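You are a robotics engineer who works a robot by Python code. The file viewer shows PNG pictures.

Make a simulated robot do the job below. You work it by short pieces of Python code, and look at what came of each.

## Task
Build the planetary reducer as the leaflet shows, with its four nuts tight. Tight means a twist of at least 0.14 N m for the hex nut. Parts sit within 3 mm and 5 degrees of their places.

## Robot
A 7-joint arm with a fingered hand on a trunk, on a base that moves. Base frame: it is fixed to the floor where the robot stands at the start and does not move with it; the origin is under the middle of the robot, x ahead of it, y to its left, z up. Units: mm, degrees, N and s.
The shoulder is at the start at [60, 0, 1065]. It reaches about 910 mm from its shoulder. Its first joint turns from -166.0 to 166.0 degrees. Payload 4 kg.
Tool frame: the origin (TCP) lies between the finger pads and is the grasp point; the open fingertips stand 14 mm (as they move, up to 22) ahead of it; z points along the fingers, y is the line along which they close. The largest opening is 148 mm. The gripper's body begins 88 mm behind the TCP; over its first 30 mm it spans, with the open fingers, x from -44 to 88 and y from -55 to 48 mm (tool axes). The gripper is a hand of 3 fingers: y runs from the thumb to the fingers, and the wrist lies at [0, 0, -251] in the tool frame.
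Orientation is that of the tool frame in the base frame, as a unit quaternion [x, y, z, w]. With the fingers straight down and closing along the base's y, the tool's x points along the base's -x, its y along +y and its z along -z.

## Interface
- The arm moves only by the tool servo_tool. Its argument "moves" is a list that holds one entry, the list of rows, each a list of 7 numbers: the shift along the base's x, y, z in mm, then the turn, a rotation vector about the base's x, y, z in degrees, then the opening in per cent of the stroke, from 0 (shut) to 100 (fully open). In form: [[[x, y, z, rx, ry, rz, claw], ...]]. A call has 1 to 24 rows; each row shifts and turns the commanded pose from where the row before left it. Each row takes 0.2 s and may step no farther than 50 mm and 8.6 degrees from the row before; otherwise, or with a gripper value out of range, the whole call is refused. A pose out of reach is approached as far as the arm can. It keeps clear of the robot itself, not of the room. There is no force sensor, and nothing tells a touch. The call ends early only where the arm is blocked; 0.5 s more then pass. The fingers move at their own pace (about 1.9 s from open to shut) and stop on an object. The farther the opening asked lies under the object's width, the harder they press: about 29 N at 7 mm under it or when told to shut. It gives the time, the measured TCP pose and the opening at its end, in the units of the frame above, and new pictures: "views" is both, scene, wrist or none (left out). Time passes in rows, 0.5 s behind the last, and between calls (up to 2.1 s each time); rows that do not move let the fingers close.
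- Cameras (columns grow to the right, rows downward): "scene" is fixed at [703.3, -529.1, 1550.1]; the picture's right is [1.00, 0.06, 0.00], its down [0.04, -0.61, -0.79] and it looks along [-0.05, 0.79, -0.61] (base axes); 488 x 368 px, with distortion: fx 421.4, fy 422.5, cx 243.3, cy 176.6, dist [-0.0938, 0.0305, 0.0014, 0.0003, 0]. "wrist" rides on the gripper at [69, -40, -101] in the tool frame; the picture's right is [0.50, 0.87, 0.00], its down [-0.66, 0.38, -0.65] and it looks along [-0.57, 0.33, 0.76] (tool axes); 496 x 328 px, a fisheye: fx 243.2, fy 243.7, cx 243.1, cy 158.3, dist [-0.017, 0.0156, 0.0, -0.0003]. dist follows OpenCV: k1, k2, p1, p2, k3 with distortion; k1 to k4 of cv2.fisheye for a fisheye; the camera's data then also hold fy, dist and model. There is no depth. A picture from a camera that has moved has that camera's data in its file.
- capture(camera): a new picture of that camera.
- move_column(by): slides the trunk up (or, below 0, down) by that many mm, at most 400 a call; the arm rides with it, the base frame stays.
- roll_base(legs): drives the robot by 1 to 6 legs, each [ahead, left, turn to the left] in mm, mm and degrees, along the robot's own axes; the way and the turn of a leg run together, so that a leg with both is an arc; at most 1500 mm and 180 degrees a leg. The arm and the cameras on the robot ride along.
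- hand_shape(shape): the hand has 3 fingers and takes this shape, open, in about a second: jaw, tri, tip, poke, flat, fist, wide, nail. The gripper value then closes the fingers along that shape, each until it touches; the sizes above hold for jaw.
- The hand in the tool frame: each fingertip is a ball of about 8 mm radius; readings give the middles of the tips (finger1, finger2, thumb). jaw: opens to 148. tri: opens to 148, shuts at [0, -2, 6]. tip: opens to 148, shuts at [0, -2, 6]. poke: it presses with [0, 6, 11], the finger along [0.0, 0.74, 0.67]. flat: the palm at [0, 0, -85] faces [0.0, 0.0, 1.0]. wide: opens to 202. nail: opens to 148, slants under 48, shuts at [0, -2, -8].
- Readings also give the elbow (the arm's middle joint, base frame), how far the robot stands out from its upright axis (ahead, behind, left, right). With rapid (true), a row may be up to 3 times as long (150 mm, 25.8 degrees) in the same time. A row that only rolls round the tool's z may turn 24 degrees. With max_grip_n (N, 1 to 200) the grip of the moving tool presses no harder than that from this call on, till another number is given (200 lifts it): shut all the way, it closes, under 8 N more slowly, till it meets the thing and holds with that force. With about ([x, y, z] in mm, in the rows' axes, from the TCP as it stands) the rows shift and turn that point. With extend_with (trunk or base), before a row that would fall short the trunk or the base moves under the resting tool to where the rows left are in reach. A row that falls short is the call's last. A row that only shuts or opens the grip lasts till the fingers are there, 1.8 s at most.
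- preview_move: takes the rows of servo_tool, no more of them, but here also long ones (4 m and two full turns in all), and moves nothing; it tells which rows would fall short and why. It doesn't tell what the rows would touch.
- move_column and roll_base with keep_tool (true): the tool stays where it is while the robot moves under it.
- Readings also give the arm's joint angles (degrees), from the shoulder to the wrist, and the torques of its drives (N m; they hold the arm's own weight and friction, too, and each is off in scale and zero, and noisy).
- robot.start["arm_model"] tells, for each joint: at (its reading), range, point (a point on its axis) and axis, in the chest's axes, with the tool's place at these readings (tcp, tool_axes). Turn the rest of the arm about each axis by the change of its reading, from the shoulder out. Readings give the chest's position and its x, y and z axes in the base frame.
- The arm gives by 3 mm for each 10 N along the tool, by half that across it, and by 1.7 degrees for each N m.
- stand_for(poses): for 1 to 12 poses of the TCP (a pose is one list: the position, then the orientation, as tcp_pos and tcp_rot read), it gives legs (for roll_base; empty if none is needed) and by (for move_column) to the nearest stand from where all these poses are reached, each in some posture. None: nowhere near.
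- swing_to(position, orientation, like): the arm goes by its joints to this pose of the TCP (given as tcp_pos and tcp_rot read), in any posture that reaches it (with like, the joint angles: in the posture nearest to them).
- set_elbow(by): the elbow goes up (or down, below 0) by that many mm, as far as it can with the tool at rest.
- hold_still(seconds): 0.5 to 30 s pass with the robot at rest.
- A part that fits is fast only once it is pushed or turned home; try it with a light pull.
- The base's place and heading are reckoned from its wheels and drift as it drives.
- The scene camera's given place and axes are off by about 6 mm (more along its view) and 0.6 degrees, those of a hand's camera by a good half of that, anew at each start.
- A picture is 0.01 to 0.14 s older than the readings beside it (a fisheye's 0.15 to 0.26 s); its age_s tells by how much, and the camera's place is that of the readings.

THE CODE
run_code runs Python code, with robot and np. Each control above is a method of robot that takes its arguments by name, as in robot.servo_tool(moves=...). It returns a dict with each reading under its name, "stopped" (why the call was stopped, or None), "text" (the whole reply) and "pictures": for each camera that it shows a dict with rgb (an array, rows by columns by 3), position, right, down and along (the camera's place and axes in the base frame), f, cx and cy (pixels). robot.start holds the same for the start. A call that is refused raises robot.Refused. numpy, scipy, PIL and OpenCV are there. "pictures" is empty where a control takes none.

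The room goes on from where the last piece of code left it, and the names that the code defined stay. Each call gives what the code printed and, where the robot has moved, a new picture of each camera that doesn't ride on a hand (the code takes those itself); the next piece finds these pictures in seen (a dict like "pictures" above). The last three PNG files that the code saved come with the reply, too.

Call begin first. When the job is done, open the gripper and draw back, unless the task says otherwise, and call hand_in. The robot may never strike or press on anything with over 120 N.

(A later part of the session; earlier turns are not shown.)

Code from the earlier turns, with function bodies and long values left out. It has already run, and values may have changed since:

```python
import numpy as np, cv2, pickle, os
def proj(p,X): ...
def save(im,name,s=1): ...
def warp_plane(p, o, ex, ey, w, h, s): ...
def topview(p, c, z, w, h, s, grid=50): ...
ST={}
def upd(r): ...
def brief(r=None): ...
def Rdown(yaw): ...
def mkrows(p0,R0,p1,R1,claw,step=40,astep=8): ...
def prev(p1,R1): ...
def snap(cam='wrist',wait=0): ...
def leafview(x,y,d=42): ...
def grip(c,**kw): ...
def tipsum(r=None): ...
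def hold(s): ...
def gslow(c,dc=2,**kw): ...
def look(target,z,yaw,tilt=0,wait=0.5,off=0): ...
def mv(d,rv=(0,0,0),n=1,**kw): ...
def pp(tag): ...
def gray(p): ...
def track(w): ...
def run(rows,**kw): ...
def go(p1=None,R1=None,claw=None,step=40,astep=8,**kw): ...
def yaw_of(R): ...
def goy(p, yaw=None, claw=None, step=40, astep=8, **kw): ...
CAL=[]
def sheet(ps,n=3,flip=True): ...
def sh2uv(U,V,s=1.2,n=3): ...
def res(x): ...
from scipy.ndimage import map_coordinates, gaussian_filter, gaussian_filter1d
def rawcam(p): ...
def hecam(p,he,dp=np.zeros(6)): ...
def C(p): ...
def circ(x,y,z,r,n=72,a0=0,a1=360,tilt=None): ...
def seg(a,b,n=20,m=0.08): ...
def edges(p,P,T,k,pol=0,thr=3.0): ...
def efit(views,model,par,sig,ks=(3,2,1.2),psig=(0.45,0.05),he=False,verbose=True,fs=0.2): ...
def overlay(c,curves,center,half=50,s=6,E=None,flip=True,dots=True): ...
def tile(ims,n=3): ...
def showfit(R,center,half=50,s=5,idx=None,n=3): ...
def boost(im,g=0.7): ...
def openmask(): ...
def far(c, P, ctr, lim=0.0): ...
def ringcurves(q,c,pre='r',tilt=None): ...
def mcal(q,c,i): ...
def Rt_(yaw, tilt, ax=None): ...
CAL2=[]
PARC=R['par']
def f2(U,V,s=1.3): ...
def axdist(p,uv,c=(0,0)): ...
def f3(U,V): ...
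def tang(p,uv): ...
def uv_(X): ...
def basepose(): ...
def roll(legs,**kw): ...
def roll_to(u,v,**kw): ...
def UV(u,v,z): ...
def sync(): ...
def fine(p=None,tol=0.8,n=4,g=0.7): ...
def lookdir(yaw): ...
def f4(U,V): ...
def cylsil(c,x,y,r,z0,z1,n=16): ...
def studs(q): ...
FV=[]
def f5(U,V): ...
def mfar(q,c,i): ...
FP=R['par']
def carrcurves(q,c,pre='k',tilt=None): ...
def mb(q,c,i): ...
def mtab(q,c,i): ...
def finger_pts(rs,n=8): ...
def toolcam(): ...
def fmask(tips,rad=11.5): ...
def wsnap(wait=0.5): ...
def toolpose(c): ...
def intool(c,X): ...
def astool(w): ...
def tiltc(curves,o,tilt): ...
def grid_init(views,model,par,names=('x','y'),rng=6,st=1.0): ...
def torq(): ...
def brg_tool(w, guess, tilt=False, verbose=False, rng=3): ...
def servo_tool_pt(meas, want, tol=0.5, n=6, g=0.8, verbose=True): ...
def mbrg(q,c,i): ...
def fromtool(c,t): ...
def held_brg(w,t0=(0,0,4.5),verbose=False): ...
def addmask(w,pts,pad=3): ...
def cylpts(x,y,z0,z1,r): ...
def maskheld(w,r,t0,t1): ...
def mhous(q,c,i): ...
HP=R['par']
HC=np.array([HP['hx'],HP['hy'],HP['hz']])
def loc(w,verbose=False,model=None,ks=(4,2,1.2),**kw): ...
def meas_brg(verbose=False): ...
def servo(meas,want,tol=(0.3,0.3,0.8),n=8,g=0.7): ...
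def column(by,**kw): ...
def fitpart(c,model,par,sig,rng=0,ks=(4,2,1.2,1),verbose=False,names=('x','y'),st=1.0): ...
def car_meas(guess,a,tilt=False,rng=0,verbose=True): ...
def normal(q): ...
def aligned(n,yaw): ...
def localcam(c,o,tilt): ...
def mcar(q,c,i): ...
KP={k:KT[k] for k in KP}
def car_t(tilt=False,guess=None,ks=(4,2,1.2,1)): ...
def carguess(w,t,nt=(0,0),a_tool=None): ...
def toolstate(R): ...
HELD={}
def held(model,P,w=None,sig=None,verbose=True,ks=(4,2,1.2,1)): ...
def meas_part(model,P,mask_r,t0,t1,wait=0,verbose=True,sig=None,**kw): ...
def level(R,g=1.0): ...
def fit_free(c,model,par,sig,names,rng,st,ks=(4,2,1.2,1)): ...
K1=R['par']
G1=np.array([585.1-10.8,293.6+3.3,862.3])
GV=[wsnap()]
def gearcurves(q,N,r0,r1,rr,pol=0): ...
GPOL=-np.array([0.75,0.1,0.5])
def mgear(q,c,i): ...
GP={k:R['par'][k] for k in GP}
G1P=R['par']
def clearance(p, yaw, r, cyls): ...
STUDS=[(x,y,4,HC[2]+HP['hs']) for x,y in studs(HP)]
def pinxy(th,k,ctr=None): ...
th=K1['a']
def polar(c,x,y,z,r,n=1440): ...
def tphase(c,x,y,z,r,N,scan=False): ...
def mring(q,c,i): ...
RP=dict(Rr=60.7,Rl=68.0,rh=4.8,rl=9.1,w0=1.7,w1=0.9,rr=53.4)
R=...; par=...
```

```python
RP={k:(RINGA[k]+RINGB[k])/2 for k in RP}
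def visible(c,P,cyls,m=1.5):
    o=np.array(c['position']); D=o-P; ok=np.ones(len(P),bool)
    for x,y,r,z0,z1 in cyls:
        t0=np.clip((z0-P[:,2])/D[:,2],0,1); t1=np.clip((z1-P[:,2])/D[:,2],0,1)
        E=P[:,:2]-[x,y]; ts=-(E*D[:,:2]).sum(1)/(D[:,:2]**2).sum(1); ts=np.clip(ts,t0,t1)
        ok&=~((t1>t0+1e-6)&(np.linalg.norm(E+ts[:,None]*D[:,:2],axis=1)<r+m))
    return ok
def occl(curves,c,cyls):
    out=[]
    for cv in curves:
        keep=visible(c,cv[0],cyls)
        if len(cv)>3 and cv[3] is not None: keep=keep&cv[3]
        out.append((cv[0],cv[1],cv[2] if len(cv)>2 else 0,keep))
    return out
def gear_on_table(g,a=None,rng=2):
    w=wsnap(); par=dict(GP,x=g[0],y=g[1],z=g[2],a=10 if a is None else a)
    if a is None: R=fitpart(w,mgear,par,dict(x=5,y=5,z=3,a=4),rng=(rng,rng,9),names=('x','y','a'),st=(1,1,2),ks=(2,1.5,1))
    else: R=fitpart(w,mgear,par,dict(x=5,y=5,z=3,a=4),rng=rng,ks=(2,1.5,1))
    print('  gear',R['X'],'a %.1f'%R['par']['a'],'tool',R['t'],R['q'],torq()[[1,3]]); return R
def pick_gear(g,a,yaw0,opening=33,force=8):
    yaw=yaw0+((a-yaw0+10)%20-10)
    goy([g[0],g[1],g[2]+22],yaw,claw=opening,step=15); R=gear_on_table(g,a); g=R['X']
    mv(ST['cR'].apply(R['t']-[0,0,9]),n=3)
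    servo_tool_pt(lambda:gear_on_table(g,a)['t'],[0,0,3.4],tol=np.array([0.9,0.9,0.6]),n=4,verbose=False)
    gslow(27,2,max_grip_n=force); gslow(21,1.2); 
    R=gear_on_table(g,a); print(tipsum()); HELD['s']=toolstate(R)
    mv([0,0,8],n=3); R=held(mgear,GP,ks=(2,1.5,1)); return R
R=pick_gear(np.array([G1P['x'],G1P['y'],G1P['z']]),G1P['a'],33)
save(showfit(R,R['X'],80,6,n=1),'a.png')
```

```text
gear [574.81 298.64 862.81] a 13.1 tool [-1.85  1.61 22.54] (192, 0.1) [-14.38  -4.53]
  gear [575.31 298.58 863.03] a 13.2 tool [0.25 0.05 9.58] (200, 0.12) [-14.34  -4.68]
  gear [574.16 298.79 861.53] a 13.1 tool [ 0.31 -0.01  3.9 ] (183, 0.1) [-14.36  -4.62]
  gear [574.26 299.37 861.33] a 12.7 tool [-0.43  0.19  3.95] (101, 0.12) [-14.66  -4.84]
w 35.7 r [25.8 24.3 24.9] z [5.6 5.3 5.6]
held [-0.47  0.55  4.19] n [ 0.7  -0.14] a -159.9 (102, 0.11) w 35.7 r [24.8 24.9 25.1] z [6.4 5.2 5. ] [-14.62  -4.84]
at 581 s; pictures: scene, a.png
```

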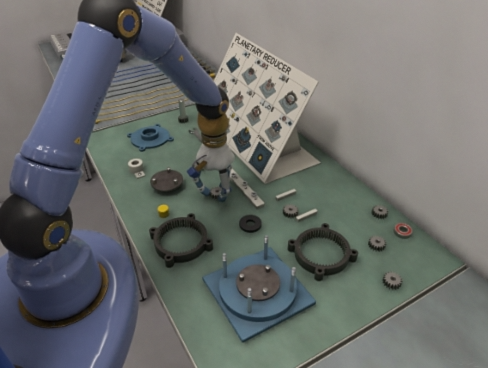

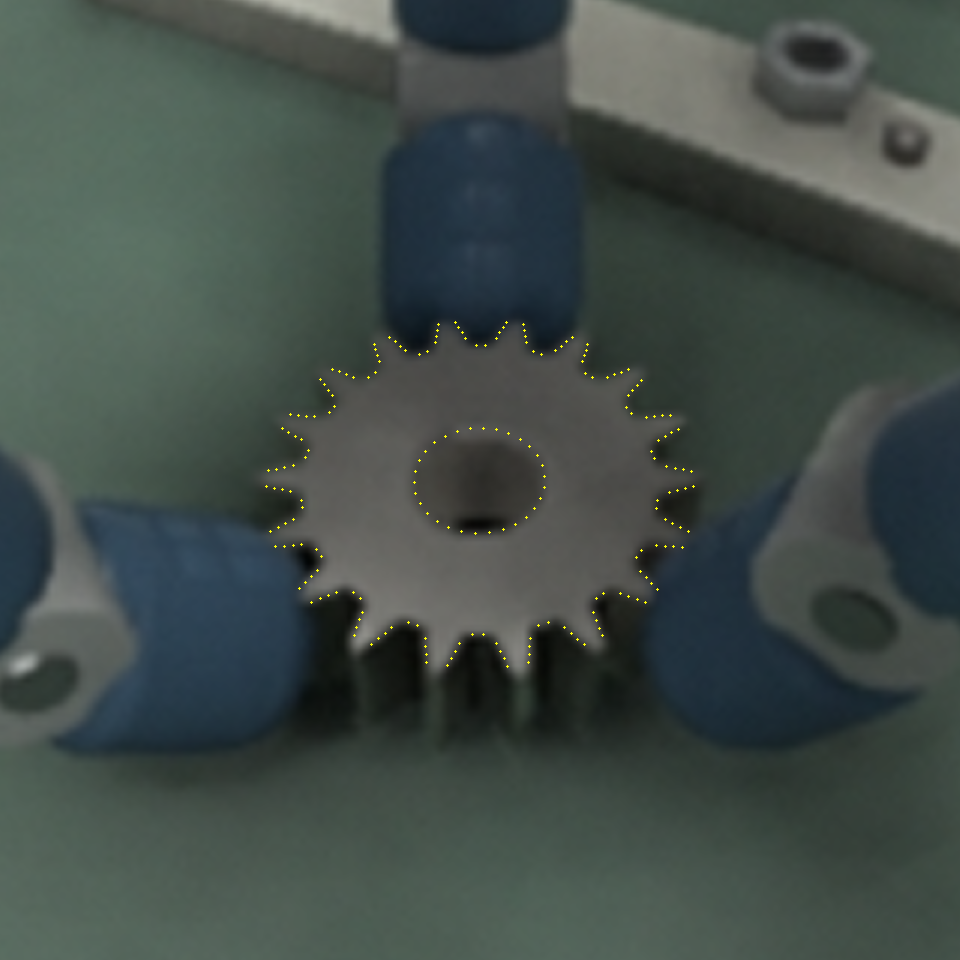

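```python
KP.update(kr=43.6,Rp=33,hp=13,rp=3.7,rp2=5.1)
SC=dict(stage=1,cx=K1['x'],cy=K1['y'],cz=HC[2]+7.9,th=K1['a'],pl={},ring=None)
def mscene(q,c,i):
    S=SC; cyl=list(q.get('occ',[])); gz=q['cz']+13
    pc={k:pinxy(q['th'],k,np.array([q['cx'],q['cy']])) for k in range(3)}
    gears=[(pc[k][0],pc[k][1],20,q['cz'],gz-0.3) for k in S['pl']]
    st=[(x,y,4,HC[2],HC[2]+HP['hs']) for x,y in studs(HP)]
    body=[(HC[0],HC[1],44,HC[2],q['cz']-0.3)]
    rings=[] if S['ring'] is None else [(HC[0],HC[1],61,HC[2],S['ring']['z']-0.3)]+[(x,y,9,HC[2],S['ring']['z']-0.3) for x,y in studs(HP)]
    out=occl(mhous(dict(HP,pocket=0,zl=4 if S['ring'] is None else S['ring']['z']-HC[2]+2),c,0),c,cyl+gears+body+rings)
    out+=occl(mcar(dict(KP,x=q['cx'],y=q['cy'],z=q['cz'],a=q['th']),c,0),c,cyl+gears+st)
    for k in S['pl']:
        out+=occl(mgear(dict(GP,x=pc[k][0]+q['dx%d'%k],y=pc[k][1]+q['dy%d'%k],z=gz+q['dz%d'%k],a=q['f%d'%k]),c,0)[:1],c,cyl+st)
    return out
def loc2(w,occ=(),free=('th',),ks=(4,2,1.2),verbose=False,update=True):
    c=C(w); S=SC
    if 'off' in ST: c=dict(c); c['position']=c['position']+ST['off']
    q=dict(cx=S['cx'],cy=S['cy'],cz=S['cz'],th=S['th'],occ=occ); sig={k:2.0 for k in free}
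    for k,f in S['pl'].items():
        q.update({'f%d'%k:f,'dx%d'%k:0,'dy%d'%k:0,'dz%d'%k:0}); sig.update({'f%d'%k:3,'dx%d'%k:0.4,'dy%d'%k:0.4,'dz%d'%k:0.5})
    R=efit([c],mscene,q,sig,ks=ks,psig=(2.0,0.12),verbose=verbose); c=R['cams'][0]; q=R['par']
    c['nfit']=(len(R['res'][0]),round(float(np.median(abs(R['res'][0]))),2)); c['dp']=R['dp'][0]; ST['locR']=R
    if update and c['nfit'][1]<0.3:
        for k in free: S[k]=q[k]
        for k in S['pl']: S['pl'][k]=q['f%d'%k]
    return c
def heldcyl(w,r,t0,t1):
    p,_=toolpose(C(w)); return (p[0],p[1],r,p[2]-t1,p[2]-t0)
def meas_gear(k,wait=0.5):
    w=wsnap(wait); c=loc2(w,[heldcyl(w,21,3,18)]); R=held(mgear,GP,w=c,verbose=False,ks=(2,1.5,1)); q=R['par']
    pin=np.r_[pinxy(SC['th'],k,np.array([SC['cx'],SC['cy']])),SC['cz']]; e=R['X']-pin
    print('t%.1f gear-pin'%ST['r']['clock'],e,'tilt %.1f %.1f phase %.1f th %.1f'%(q['tx'],q['ty'],q['a']%20,SC['th']),'tz %.1f'%R['t'][2],R['q'],c['nfit'],'T',torq()[[1,3]],'lagz %.1f'%(ST['p']-ST['cp'])[2])
    return e,R
def showloc(half=130,s=4):
    R=ST['locR']; return showfit(R,HC+[0,0,25],half,s,n=1)
pin=pinxy(SC['th'],0)
goy([ST['cp'][0],ST['cp'][1],1000],step=25); goy([pin[0],pin[1],1000],27.6,step=30); goy([pin[0],pin[1],950],step=20)
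e,R=meas_gear(0); save(showloc(),'a.png')
```

```text
off by [ 3.41 -2.94 -3.6 ]
t586.7 gear-pin [-0.13 -0.16 58.29] tilt 0.6 -0.2 phase 7.3 th -63.7 tz 4.6 (94, 0.15) (266, 0.3) T [-10.61  -5.14] lagz -1.6
at 587 s; pictures: scene, a.png
```

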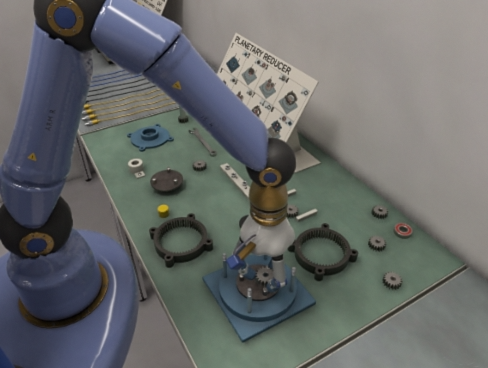

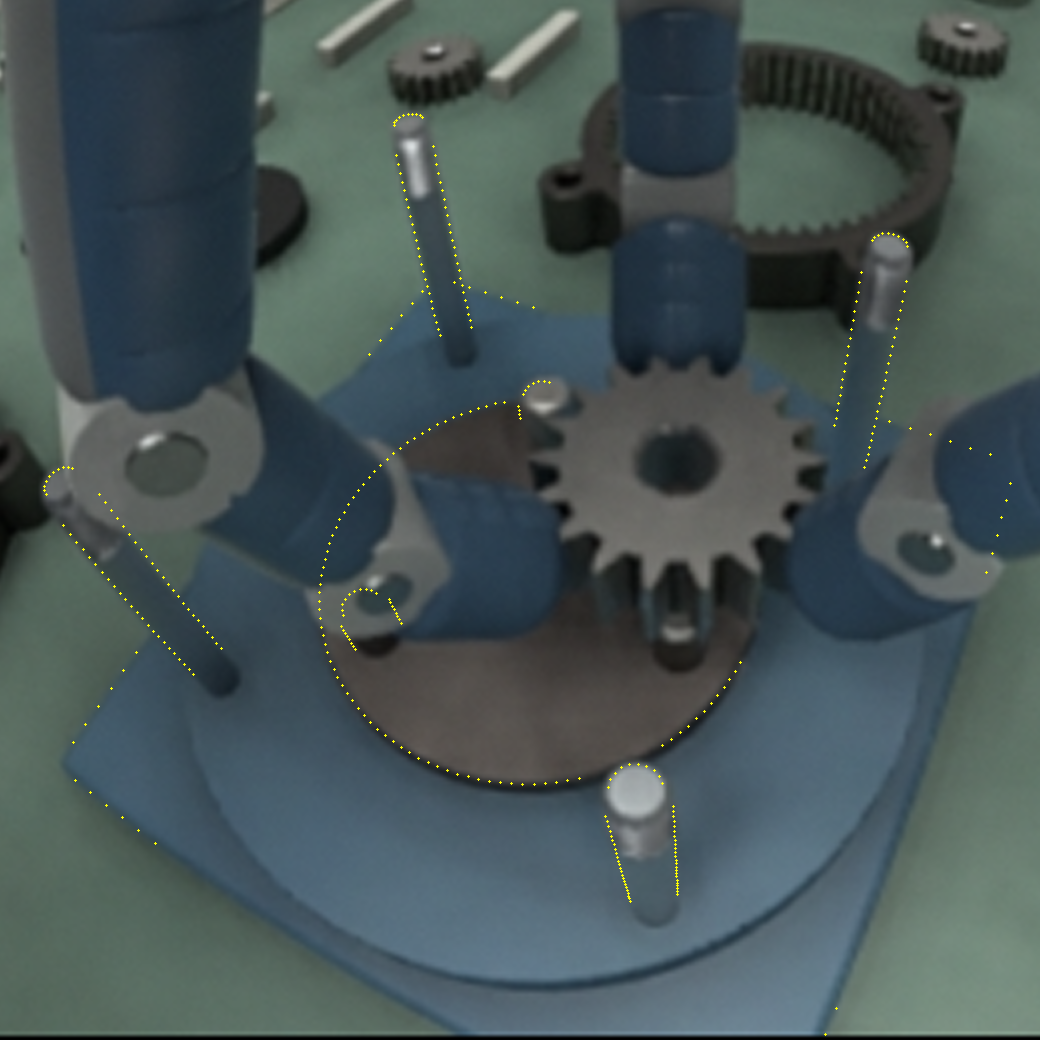

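```python
def place_gear(k,e,R,zfin=14.6,rel=31):
    mv([-e[0],-e[1],29-e[2]],n=max(2,int((e[2]-29)/8)))
    for i in range(4):
        e,R=meas_gear(k)
        if np.hypot(e[0],e[1])<0.7: break
        mv([-0.5*e[0],-0.5*e[1],0.3*(28-e[2])])
    tz0=R['t'][2]
    for i in range(8):
        dz=max(-4,zfin-e[2])
        if dz>-0.8: break
        mv([-0.4*e[0],-0.4*e[1],dz],n=2); e,R=meas_gear(k)
        if (ST['p']-ST['cp'])[2]>3.0 or R['t'][2]<tz0-1.5: print('blocked'); break
    return e,R
def release_gear(k,R,rel=31,up=50):
    gslow(rel,1.5); SC['pl'][k]=R['par']['a']%20
    mv([0,0,up],n=max(2,int(up/10))); w=wsnap(); c=loc2(w,verbose=True); print(SC)
e,R=place_gear(0,e,R)
if e[2]<17: release_gear(0,R)
save(showloc(),'a.png')
```

```text
t588.3 gear-pin [ 0.99  1.15 29.24] tilt 0.6 -0.0 phase 7.2 th -64.2 tz 4.6 (98, 0.1) (298, 0.17) T [-11.22  -4.85] lagz 0.4
t589.4 gear-pin [-0.3   1.26 29.27] tilt 0.3 -0.0 phase 6.7 th -64.6 tz 4.4 (96, 0.1) (290, 0.2) T [-11.01  -4.76] lagz 0.3
t590.4 gear-pin [-1.53 -0.02 29.37] tilt 0.2 0.1 phase 6.7 th -63.9 tz 4.3 (95, 0.08) (288, 0.17) T [-10.84  -4.88] lagz -1.1
t591.5 gear-pin [ 0.38  0.32 29.06] tilt 0.4 -0.0 phase 6.7 th -64.5 tz 4.4 (94, 0.11) (289, 0.18) T [-11.24  -4.76] lagz 0.9
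t592.8 gear-pin [-0.21  0.3  25.33] tilt 0.2 -0.2 phase 7.5 th -64.6 tz 4.6 (94, 0.13) (292, 0.16) T [-10.95  -4.61] lagz 1.1
t594.2 gear-pin [ 0.22  0.71 20.77] tilt -0.1 0.1 phase 7.0 th -65.3 tz 4.2 (96, 0.12) (290, 0.16) T [-11.2   -4.63] lagz 0.8
t595.5 gear-pin [ 0.6   0.61 16.51] tilt 0.2 0.1 phase 6.8 th -65.7 tz 4.5 (87, 0.11) (292, 0.19) T [-11.16  -4.57] lagz -0.3
t596.5 gear-pin [ 0.91  0.52 15.16] tilt 0.6 0.9 phase 7.3 th -66.3 tz 4.2 (91, 0.11) (296, 0.21) T [-11.16  -4.46] lagz -0.3
th=-65.67(0.22) f0=7.14(0.09) dx0=-0.05(0.14) dy0=-0.15(0.14) dz0=0.54(0.30)
 n/med: 483/0.14
{'stage': 1, 'cx': np.float64(693.6964271958442), 'cy': np.float64(5.49509361294997), 'cz': np.float64(886.8720966997122), 'th': np.float64(-65.66802724045381), 'pl': {0: np.float64(7.143832108895195)}, 'ring': None}
at 600 s; pictures: scene, a.png
```

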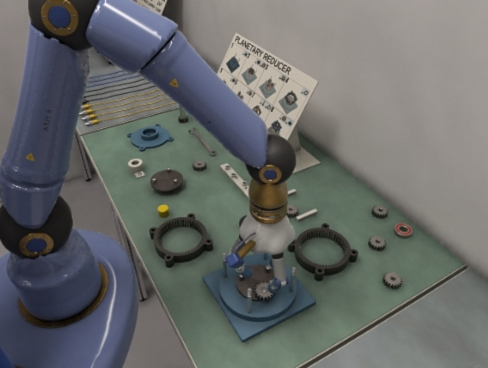

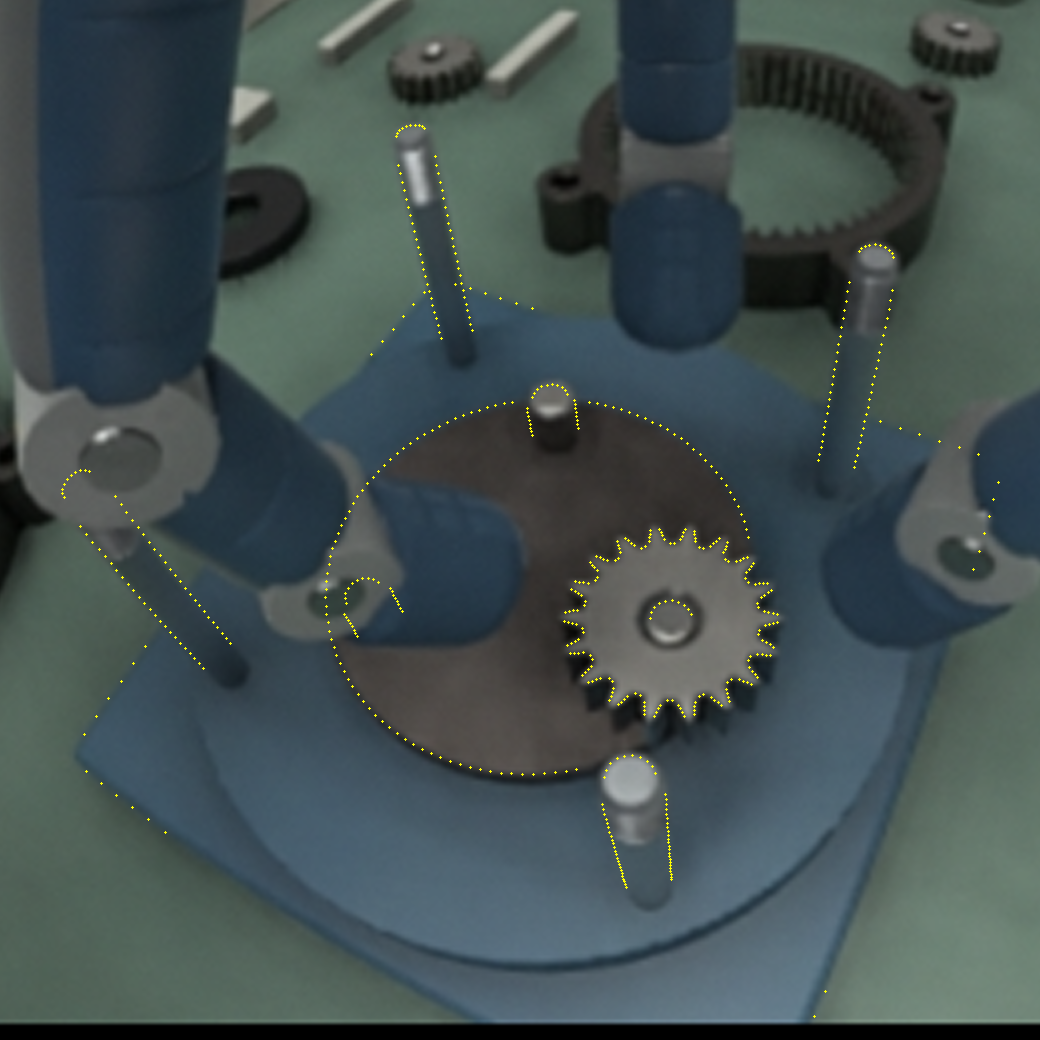

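```python
def fetch_gear(g,yaw0,zt=1000,rng=4):
    goy([ST['cp'][0],ST['cp'][1],zt],step=25); goy([g[0],g[1],zt-20],yaw0,claw=36,step=35); goy([g[0],g[1],g[2]+35],step=25)
    R=gear_on_table(g,None,rng); R=gear_on_table(R['X'],R['par']['a'],0)
    assert R['q'][1]<0.25 and R['q'][0]>120
    return R
def bring_gear(k,yaw_des):
    a_tool=HELD['s'][2]; ph=np.mean(list(SC['pl'].values())) if SC['pl'] else SC['want']
    y=ph-180+a_tool; yaw=yaw_des+((y-yaw_des+10)%20-10); pin=pinxy(SC['th'],k,np.array([SC['cx'],SC['cy']]))
    oth=[tuple(pinxy(SC['th'],j))+((20,SC['cz']+13.5) if j in SC['pl'] else (5,SC['cz']+13)) for j in range(3) if j!=k]
    print('yaw',yaw,'clear',[round(clearance(np.r_[pin,SC['cz']+18],yaw,r,STUDS+oth),1) for r in (25,31)])
    goy([ST['cp'][0],ST['cp'][1],1000],step=25); goy([pin[0],pin[1],1000],yaw,step=30); goy([pin[0],pin[1],max(950,SC['cz']+63)],step=20)
    return meas_gear(k)
R=fetch_gear(np.array([512,432,862.3]),20)
R=pick_gear(R['X'],R['par']['a'],20)
assert abs(R['t'][2]-4)<1.5 and R['q'][1]<0.25
e,R=bring_gear(1,26); save(showloc(),'a.png')
```

```text
gear [509.67 428.41 860.82] a 19.7 tool [ 2.05 -2.01 37.57] (84, 0.33) [-17.42  -5.57]
  gear [509.63 428.3  861.21] a 19.7 tool [ 2.13 -2.08 37.28] (79, 0.29) [-17.05  -5.61]
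Traceback (most recent call last):
  File "code72", line 14, in <module>
    R=fetch_gear(np.array([512,432,862.3]),20)
  File "code72", line 5, in fetch_gear
    assert R['q'][1]<0.25 and R['q'][0]>120
           ^^^^^^^^^^^^^^^^^^^^^^^^^^^^^^^^
AssertionError
at 607 s; pictures: scene
```

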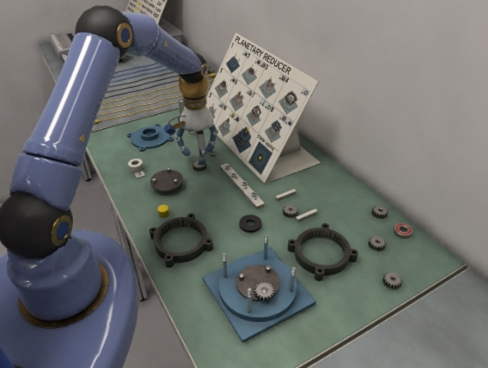

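```python
R=ST['lastR']; im1=showfit(R,R['X'],60,6,n=1)
c=R['cams'][0]; R=fitpart(c,mgear,dict(GP,x=509,y=428,z=862.3,a=10),dict(x=5,y=5,z=3,a=4),rng=(7,7,9),names=('x','y','a'),st=(1,1,2),ks=(2,1.5,1),verbose=True)
save(np.hstack([im1,showfit(R,R['X'],60,6,n=1)]),'a.png')
```

```text
x=509.78(0.12) y=424.88(0.13) z=862.10(0.33) a=9.74(0.09)
 n/med: 208/0.12
at 607 s; pictures: a.png
```

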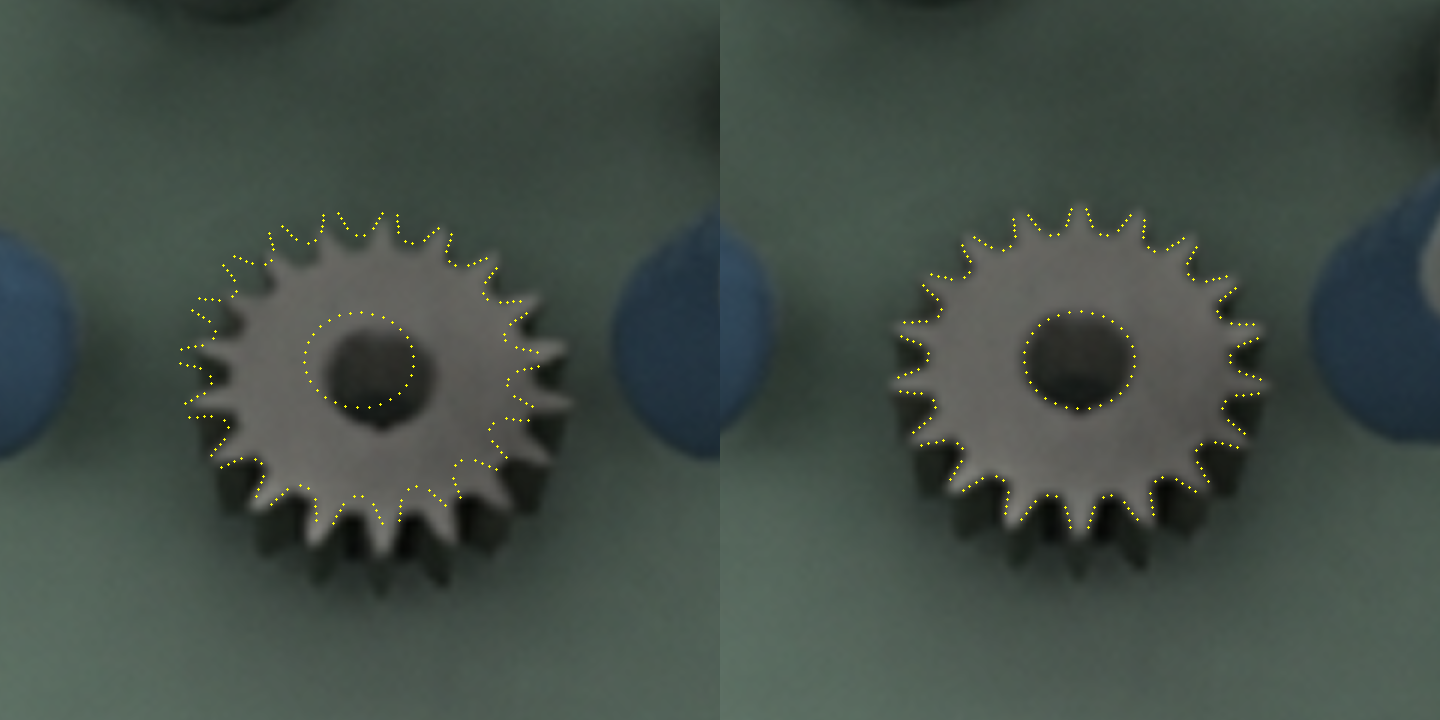

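```python
R=pick_gear(R['X'],R['par']['a'],20)
assert abs(R['t'][2]-4)<1.5 and R['q'][1]<0.25
e,R=bring_gear(1,26); im1=showloc(110,4)
assert np.hypot(e[0],e[1])<4 and R['q'][1]<0.25
e,R=place_gear(1,e,R)
if e[2]<17: release_gear(1,R)
save(np.hstack([im1,showloc(110,4)]),'a.png')
```

```text
gear [509.83 424.37 862.01] a 9.8 tool [-0.99  0.66 22.9 ] (200, 0.1) [-16.74  -5.52]
  gear [509.58 424.64 862.06] a 9.7 tool [ 0.65 -0.05  9.33] (195, 0.1) [-17.36  -5.45]
  gear [509.36 424.69 861.81] a 9.7 tool [-0.19 -0.66  4.02] (178, 0.12) [-17.14  -5.5 ]
  gear [509.52 425.02 863.77] a 9.7 tool [0.24 0.41 3.36] (179, 0.11) [-16.6   -5.17]
  gear [510.06 425.25 863.56] a 9.4 tool [-0.34  0.42  3.16] (101, 0.13) [-17.49  -5.61]
w 36.8 r [25.3 24.4 24.5] z [5.4 5.5 5.3]
held [-0.48  0.53  3.31] n [-0.12  0.03] a -159.7 (99, 0.1) w 36.7 r [25.6 24.4 24.5] z [5.5 5.5 5.3] [-17.6   -5.53]
yaw 27.41658007603064 clear [np.float64(7.0), np.float64(4.4)]
t622.7 gear-pin [ 0.01 -1.63 60.79] tilt 0.9 0.2 phase 6.8 th -66.2 tz 3.8 (90, 0.17) (393, 0.11) T [-11.54  -5.31] lagz 0.4
t624.2 gear-pin [-0.32  0.31 29.77] tilt 1.0 0.0 phase 6.9 th -66.0 tz 4.0 (98, 0.16) (375, 0.11) T [-11.73  -4.99] lagz 2.7
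t625.4 gear-pin [-0.16  0.16 25.47] tilt 0.6 0.3 phase 7.1 th -65.8 tz 3.8 (96, 0.17) (377, 0.13) T [-11.79  -4.78] lagz 1.8
t626.5 gear-pin [-0.66  0.15 21.46] tilt 0.6 0.2 phase 7.3 th -65.1 tz 3.6 (99, 0.15) (381, 0.12) T [-11.53  -4.21] lagz 1.3
t627.7 gear-pin [ 0.3  -0.15 17.18] tilt 0.5 0.2 phase 7.1 th -64.0 tz 3.7 (95, 0.14) (384, 0.13) T [-11.68  -4.42] lagz 1.4
t628.8 gear-pin [-0.17  0.17 14.76] tilt 0.4 0.1 phase 7.2 th -64.4 tz 3.6 (98, 0.13) (383, 0.14) T [-11.28  -3.61] lagz 0.3
th=-64.73(0.20) f0=8.82(0.09) dx0=0.10(0.13) dy0=-0.29(0.07) dz0=0.32(0.29) f1=6.66(0.10) dx1=-0.55(0.14) dy1=-0.09(0.15) dz1=0.60(0.31)
 n/med: 603/0.10
{'stage': 1, 'cx': np.float64(693.6964271958442), 'cy': np.float64(5.49509361294997), 'cz': np.float64(886.8720966997122), 'th': np.float64(-64.72562793212556), 'pl': {0: np.float64(8.822453759095929), 1: np.float64(6.656265409356903)}, 'ring': None}
at 633 s; pictures: scene, a.png
```

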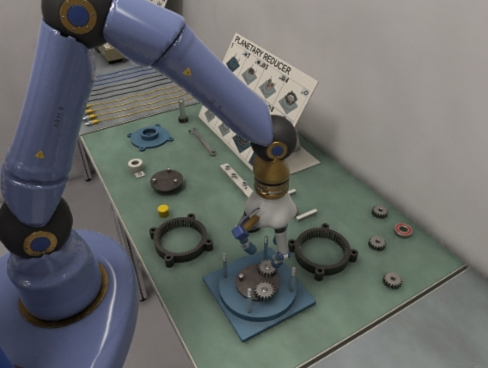

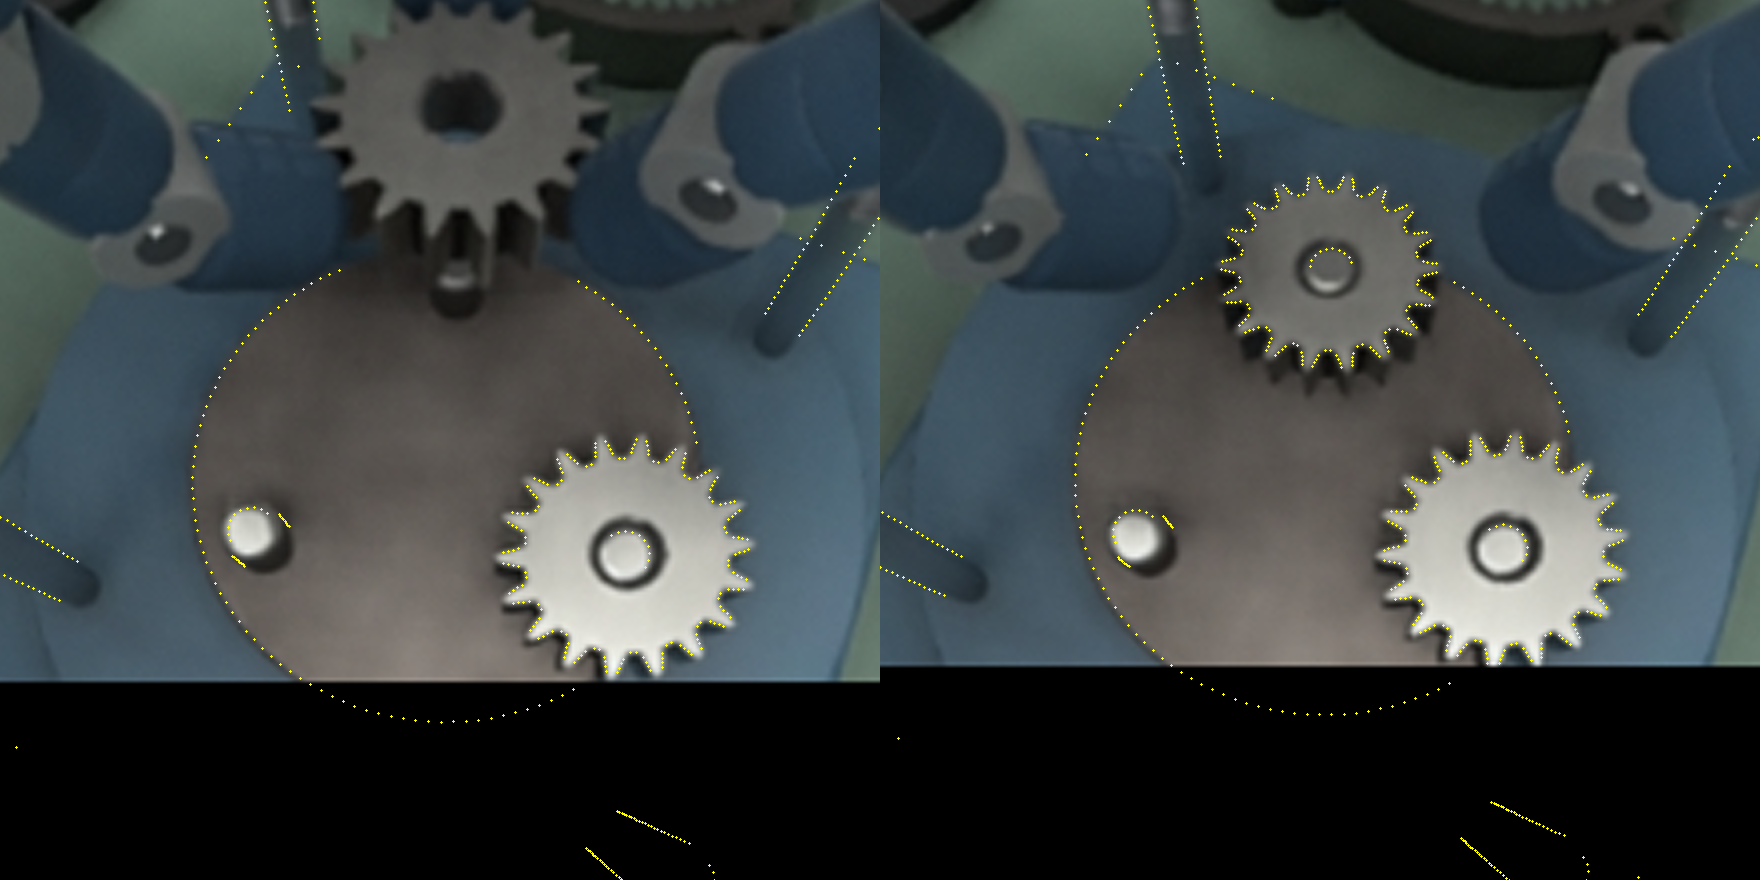

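```python
R=fetch_gear(np.array([764.8,253,862.3]),-6,rng=5)
c=R['cams'][0]; im=warp_plane(c,[R['X'][0],R['X'][1],858],[0,-1,0],[-1,0,0],160,160,5).copy()
yaw=-6+((R['par']['a']+6+10)%20-10)
for a in (30,150,270):
    for r in (32.5,):
        x,y=r*np.cos(np.radians(a+yaw)),r*np.sin(np.radians(a+yaw)); cv2.circle(im,(int(400-5*y),int(400-5*x)),50,(255,255,0),1)
print(yaw); save(im,'a.png')
```

```text
off by [-1.3 -4.7  0.2]
  off by [-1.5 -3.7 -0.3]
  gear [763.4  250.95 862.18] a 11.4 tool [-0.02  1.78 34.87] (207, 0.1) [-17.    -5.46]
  gear [763.44 250.95 862.11] a 11.4 tool [-0.07  1.79 35.  ] (209, 0.11) [-16.74  -5.46]
-8.571902863655534
at 638 s; pictures: scene, a.png
```

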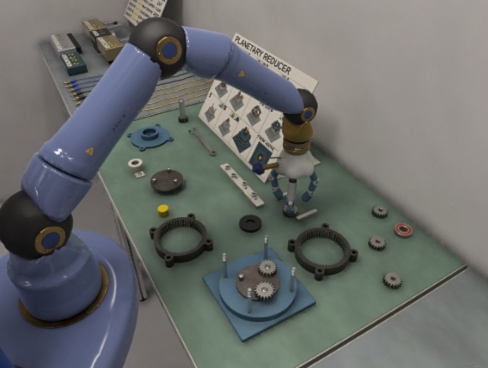

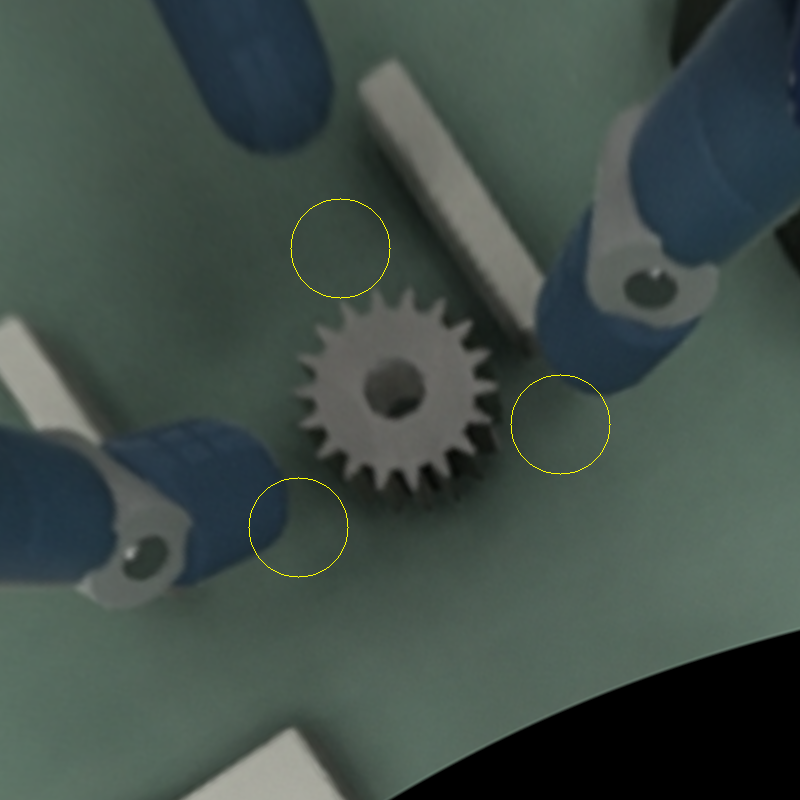

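```python
R=pick_gear(R['X'],R['par']['a'],-6)
assert abs(R['t'][2]-4)<1.5 and R['q'][1]<0.25
e,R=bring_gear(2,-33); im1=showloc(130,3.5)
assert np.hypot(e[0],e[1])<4 and R['q'][1]<0.25
e,R=place_gear(2,e,R)
if e[2]<17: release_gear(2,R)
save(np.hstack([im1,showloc(130,3.5)]),'a.png')
```

```text
gear [763.45 251.88 863.08] a 11.4 tool [-1.41  3.67 22.19] (193, 0.11) [-17.01  -5.41]
  gear [764.64 251.18 861.33] a 11.4 tool [ 0.14 -0.75  9.37] (200, 0.1) [-17.15  -5.39]
  gear [762.83 250.58 861.44] a 11.5 tool [ 0.4  -0.94  3.8 ] (189, 0.1) [-17.15  -5.13]
  gear [764.18 251.51 863.13] a 11.6 tool [-0.37  0.79  3.64] (186, 0.11) [-17.05  -5.29]
  gear [764.22 251.02 863.12] a 11.3 tool [-0.5   0.32  3.34] (102, 0.19) [-17.6   -5.53]
w 37.5 r [24.5 23.9 25.4] z [6.1 5.9 4.5]
held [-0.44  0.22  3.22] n [0.47 0.92] a 160.3 (102, 0.16) w 37.5 r [24.5 23.9 25.4] z [6.1 5.9 4.5] [-17.2   -5.45]
yaw -31.930731467403064 clear [np.float64(4.9), np.float64(1.8)]
t653.6 gear-pin [ 2.38 -1.01 56.98] tilt 0.1 -1.3 phase 8.0 th -64.6 tz 4.1 (77, 0.16) (224, 0.14) T [-8.62 -5.07] lagz -0.6
t655.7 gear-pin [-0.22  1.26 30.79] tilt -0.3 -0.2 phase 8.0 th -64.5 tz 3.4 (94, 0.11) (360, 0.14) T [-9.02 -4.5 ] lagz 0.9
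t656.7 gear-pin [-1.16  0.38 30.31] tilt -0.3 -0.3 phase 8.0 th -64.3 tz 3.2 (95, 0.1) (355, 0.14) T [-8.78 -4.62] lagz 0.6
t657.7 gear-pin [-0.1  -0.68 30.  ] tilt -0.4 0.1 phase 7.9 th -64.6 tz 3.1 (96, 0.11) (353, 0.13) T [-9.02 -4.41] lagz 0.7
t658.9 gear-pin [ 0.   -0.48 25.93] tilt 0.1 -0.3 phase 7.2 th -64.6 tz 3.4 (96, 0.11) (351, 0.13) T [-9.33 -4.4 ] lagz 0.6
t660.1 gear-pin [-0.19 -0.1  24.14] tilt 0.1 -2.0 phase 8.6 th -64.3 tz 2.7 (103, 0.17) (351, 0.15) T [-7.98 -2.11] lagz 2.0
t661.3 gear-pin [ 0.63  0.18 19.64] tilt 0.0 -0.4 phase 7.0 th -63.7 tz 3.5 (99, 0.12) (346, 0.13) T [-8.79 -2.78] lagz 2.4
t662.5 gear-pin [ 0.19  0.04 15.41] tilt 0.2 -0.8 phase 7.2 th -63.8 tz 3.3 (98, 0.11) (348, 0.15) T [-9.09 -2.64] lagz 2.3
t663.6 gear-pin [ 0.13  0.28 14.02] tilt 0.1 -0.5 phase 7.4 th -63.6 tz 3.2 (92, 0.09) (350, 0.16) T [-8.53 -2.42] lagz 0.6
th=-63.87(0.18) f0=9.38(0.20) dx0=0.29(0.27) dy0=-0.13(0.12) dz0=0.29(0.33) f1=7.30(0.14) dx1=-0.08(0.25) dy1=-0.22(0.10) dz1=0.35(0.30) f2=7.96(0.11) dx2=-0.09(0.17) dy2=0.03(0.12) dz2=0.25(0.31)
 n/med: 580/0.13
{'stage': 1, 'cx': np.float64(693.6964271958442), 'cy': np.float64(5.49509361294997), 'cz': np.float64(886.8720966997122), 'th': np.float64(-63.87333774718286), 'pl': {0: np.float64(9.38457295619664), 1: np.float64(7.299790203530783), 2: np.float64(7.9610066960306565)}, 'ring': None}
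at 668 s; pictures: scene, a.png
```

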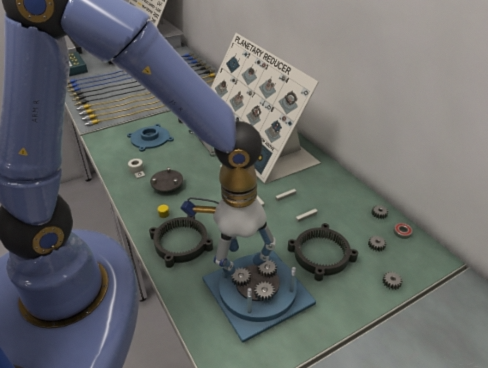

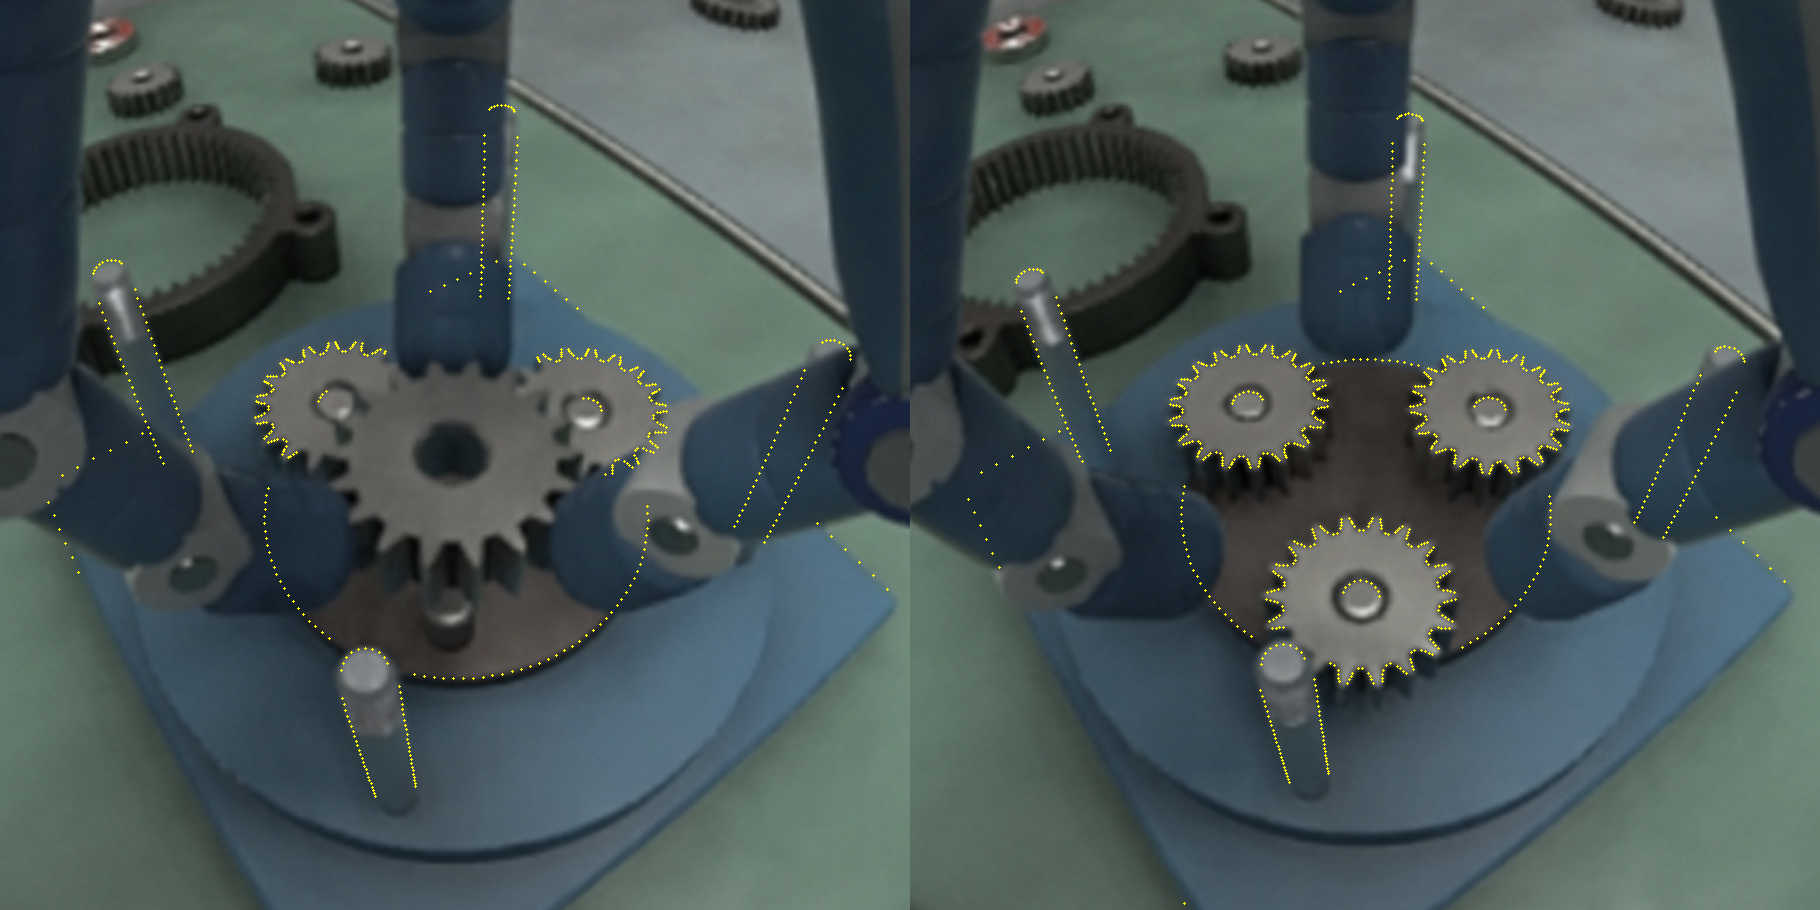

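```python
def survey(yaws=(3.9,-86.1,-176.1),z=None,free=('th','cx','cy','cz')):
    z=z or max(968,SC['cz']+75); goy([ST['cp'][0],ST['cp'][1],z],step=20); goy([HC[0],HC[1],z],claw=90); vs=[]
    for y in yaws:
        goy(None,y); vs.append(wsnap())
    S=SC; q=dict(cx=S['cx'],cy=S['cy'],cz=S['cz'],th=S['th']); sig={k:2.0 for k in free}
    for k,f in S['pl'].items():
        q.update({'f%d'%k:f,'dx%d'%k:0,'dy%d'%k:0,'dz%d'%k:0}); sig.update({'f%d'%k:3,'dx%d'%k:0.4,'dy%d'%k:0.4,'dz%d'%k:0.5})
    R=efit(vs,mscene,q,sig,ks=(4,2,1.2),psig=(2,0.12)); q=R['par']
    for k in free: S[k]=q[k]
    S['gc']={}
    for k in S['pl']:
        S['pl'][k]=q['f%d'%k]; S['gc'][k]=pinxy(q['th'],k,np.array([q['cx'],q['cy']]))+[q['dx%d'%k],q['dy%d'%k]]
    return R
def mismatch(tooth):
    # mm at the pitch circle, for a ring centred on the housing with a tooth centre at 'tooth' deg
    g=tooth+180/51; out=[]
    for k,f in SC['pl'].items():
        e=SC['gc'][k]-HC[:2]; th=np.degrees(np.arctan2(e[1],e[0]))
        m=((th-g)*51-(th-f)*18+180)%360-180; out.append(m/360*2*np.pi)
    return np.array(out)
R=survey(); save(showfit(R,HC+[0,0,20],80,4,n=3),'a.png')
for k in range(4): print(k,mismatch(HP['ha']+90*k+4.43))
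RA=np.array([508.3,132.6,872])
print(prev(RA+[0,0,-4],Rdown(-86.7)))
goy([HC[0],HC[1],1000],-120); goy([RA[0],RA[1],1000],-86.7,claw=97); goy([RA[0],RA[1],915],step=25); brief()
def ring_on_table(g,a,gph,rng=2):
    w=wsnap(); par=dict(RP,x=g[0],y=g[1],z=g[2],a=a,g=gph,teeth=0)
    R=fitpart(w,mring,par,dict(x=5,y=5,z=3,a=2),rng=rng,ks=(3,1.5)); R=fitpart(w,mring,dict(R['par'],teeth=1),dict(x=5,y=5,z=3,a=2),ks=(1.2,1))
    print('  ring',R['X'],'a %.2f'%R['par']['a'],'tool',R['t'],R['q'],torq()[[1,3]]); return R
R=ring_on_table(RA,78.2,4.43,4); save(showfit(R,R['X'],150,3,n=1),'b.png')
```

```text
th=-63.91(0.10) cx=692.49(0.05) cy=5.21(0.05) cz=887.87(0.12) f0=9.37(0.06) dx0=0.11(0.08) dy0=0.04(0.06) dz0=0.51(0.11) f1=7.24(0.06) dx1=-0.25(0.06) dy1=-0.15(0.06) dz1=0.50(0.11) f2=7.91(0.05) dx2=-0.17(0.05) dy2=0.14(0.07) dz2=0.46(0.11)
 n/med: 877/0.12 853/0.12 891/0.12
0 [1.09 1.71 2.16]
1 [ 2.66 -3.   -2.55]
2 [-2.05 -1.43 -0.98]
3 [-0.48  0.14  0.59]
every row is in reach
fingertips at the last pose, as now bent (base frame): [[541.0, 199.0, 861.0], [548.0, 69.0, 861.0], [434.0, 128.0, 860.0]]
t 682.1 p [508.1, 130.5, 916.8] q [0.687, 0.727, 0.0, 0.0] w 143.3 J [-7.5, 11.6, -39.6, 143.3, 15.6, 28.7, 33.9] stop None
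  ring [510.91 133.56 873.3 ] a 78.56 tool [ 1.82  3.03 43.59] (731, 0.19) [-6.75 -3.77]
at 683 s; pictures: scene, a.png, b.png
```

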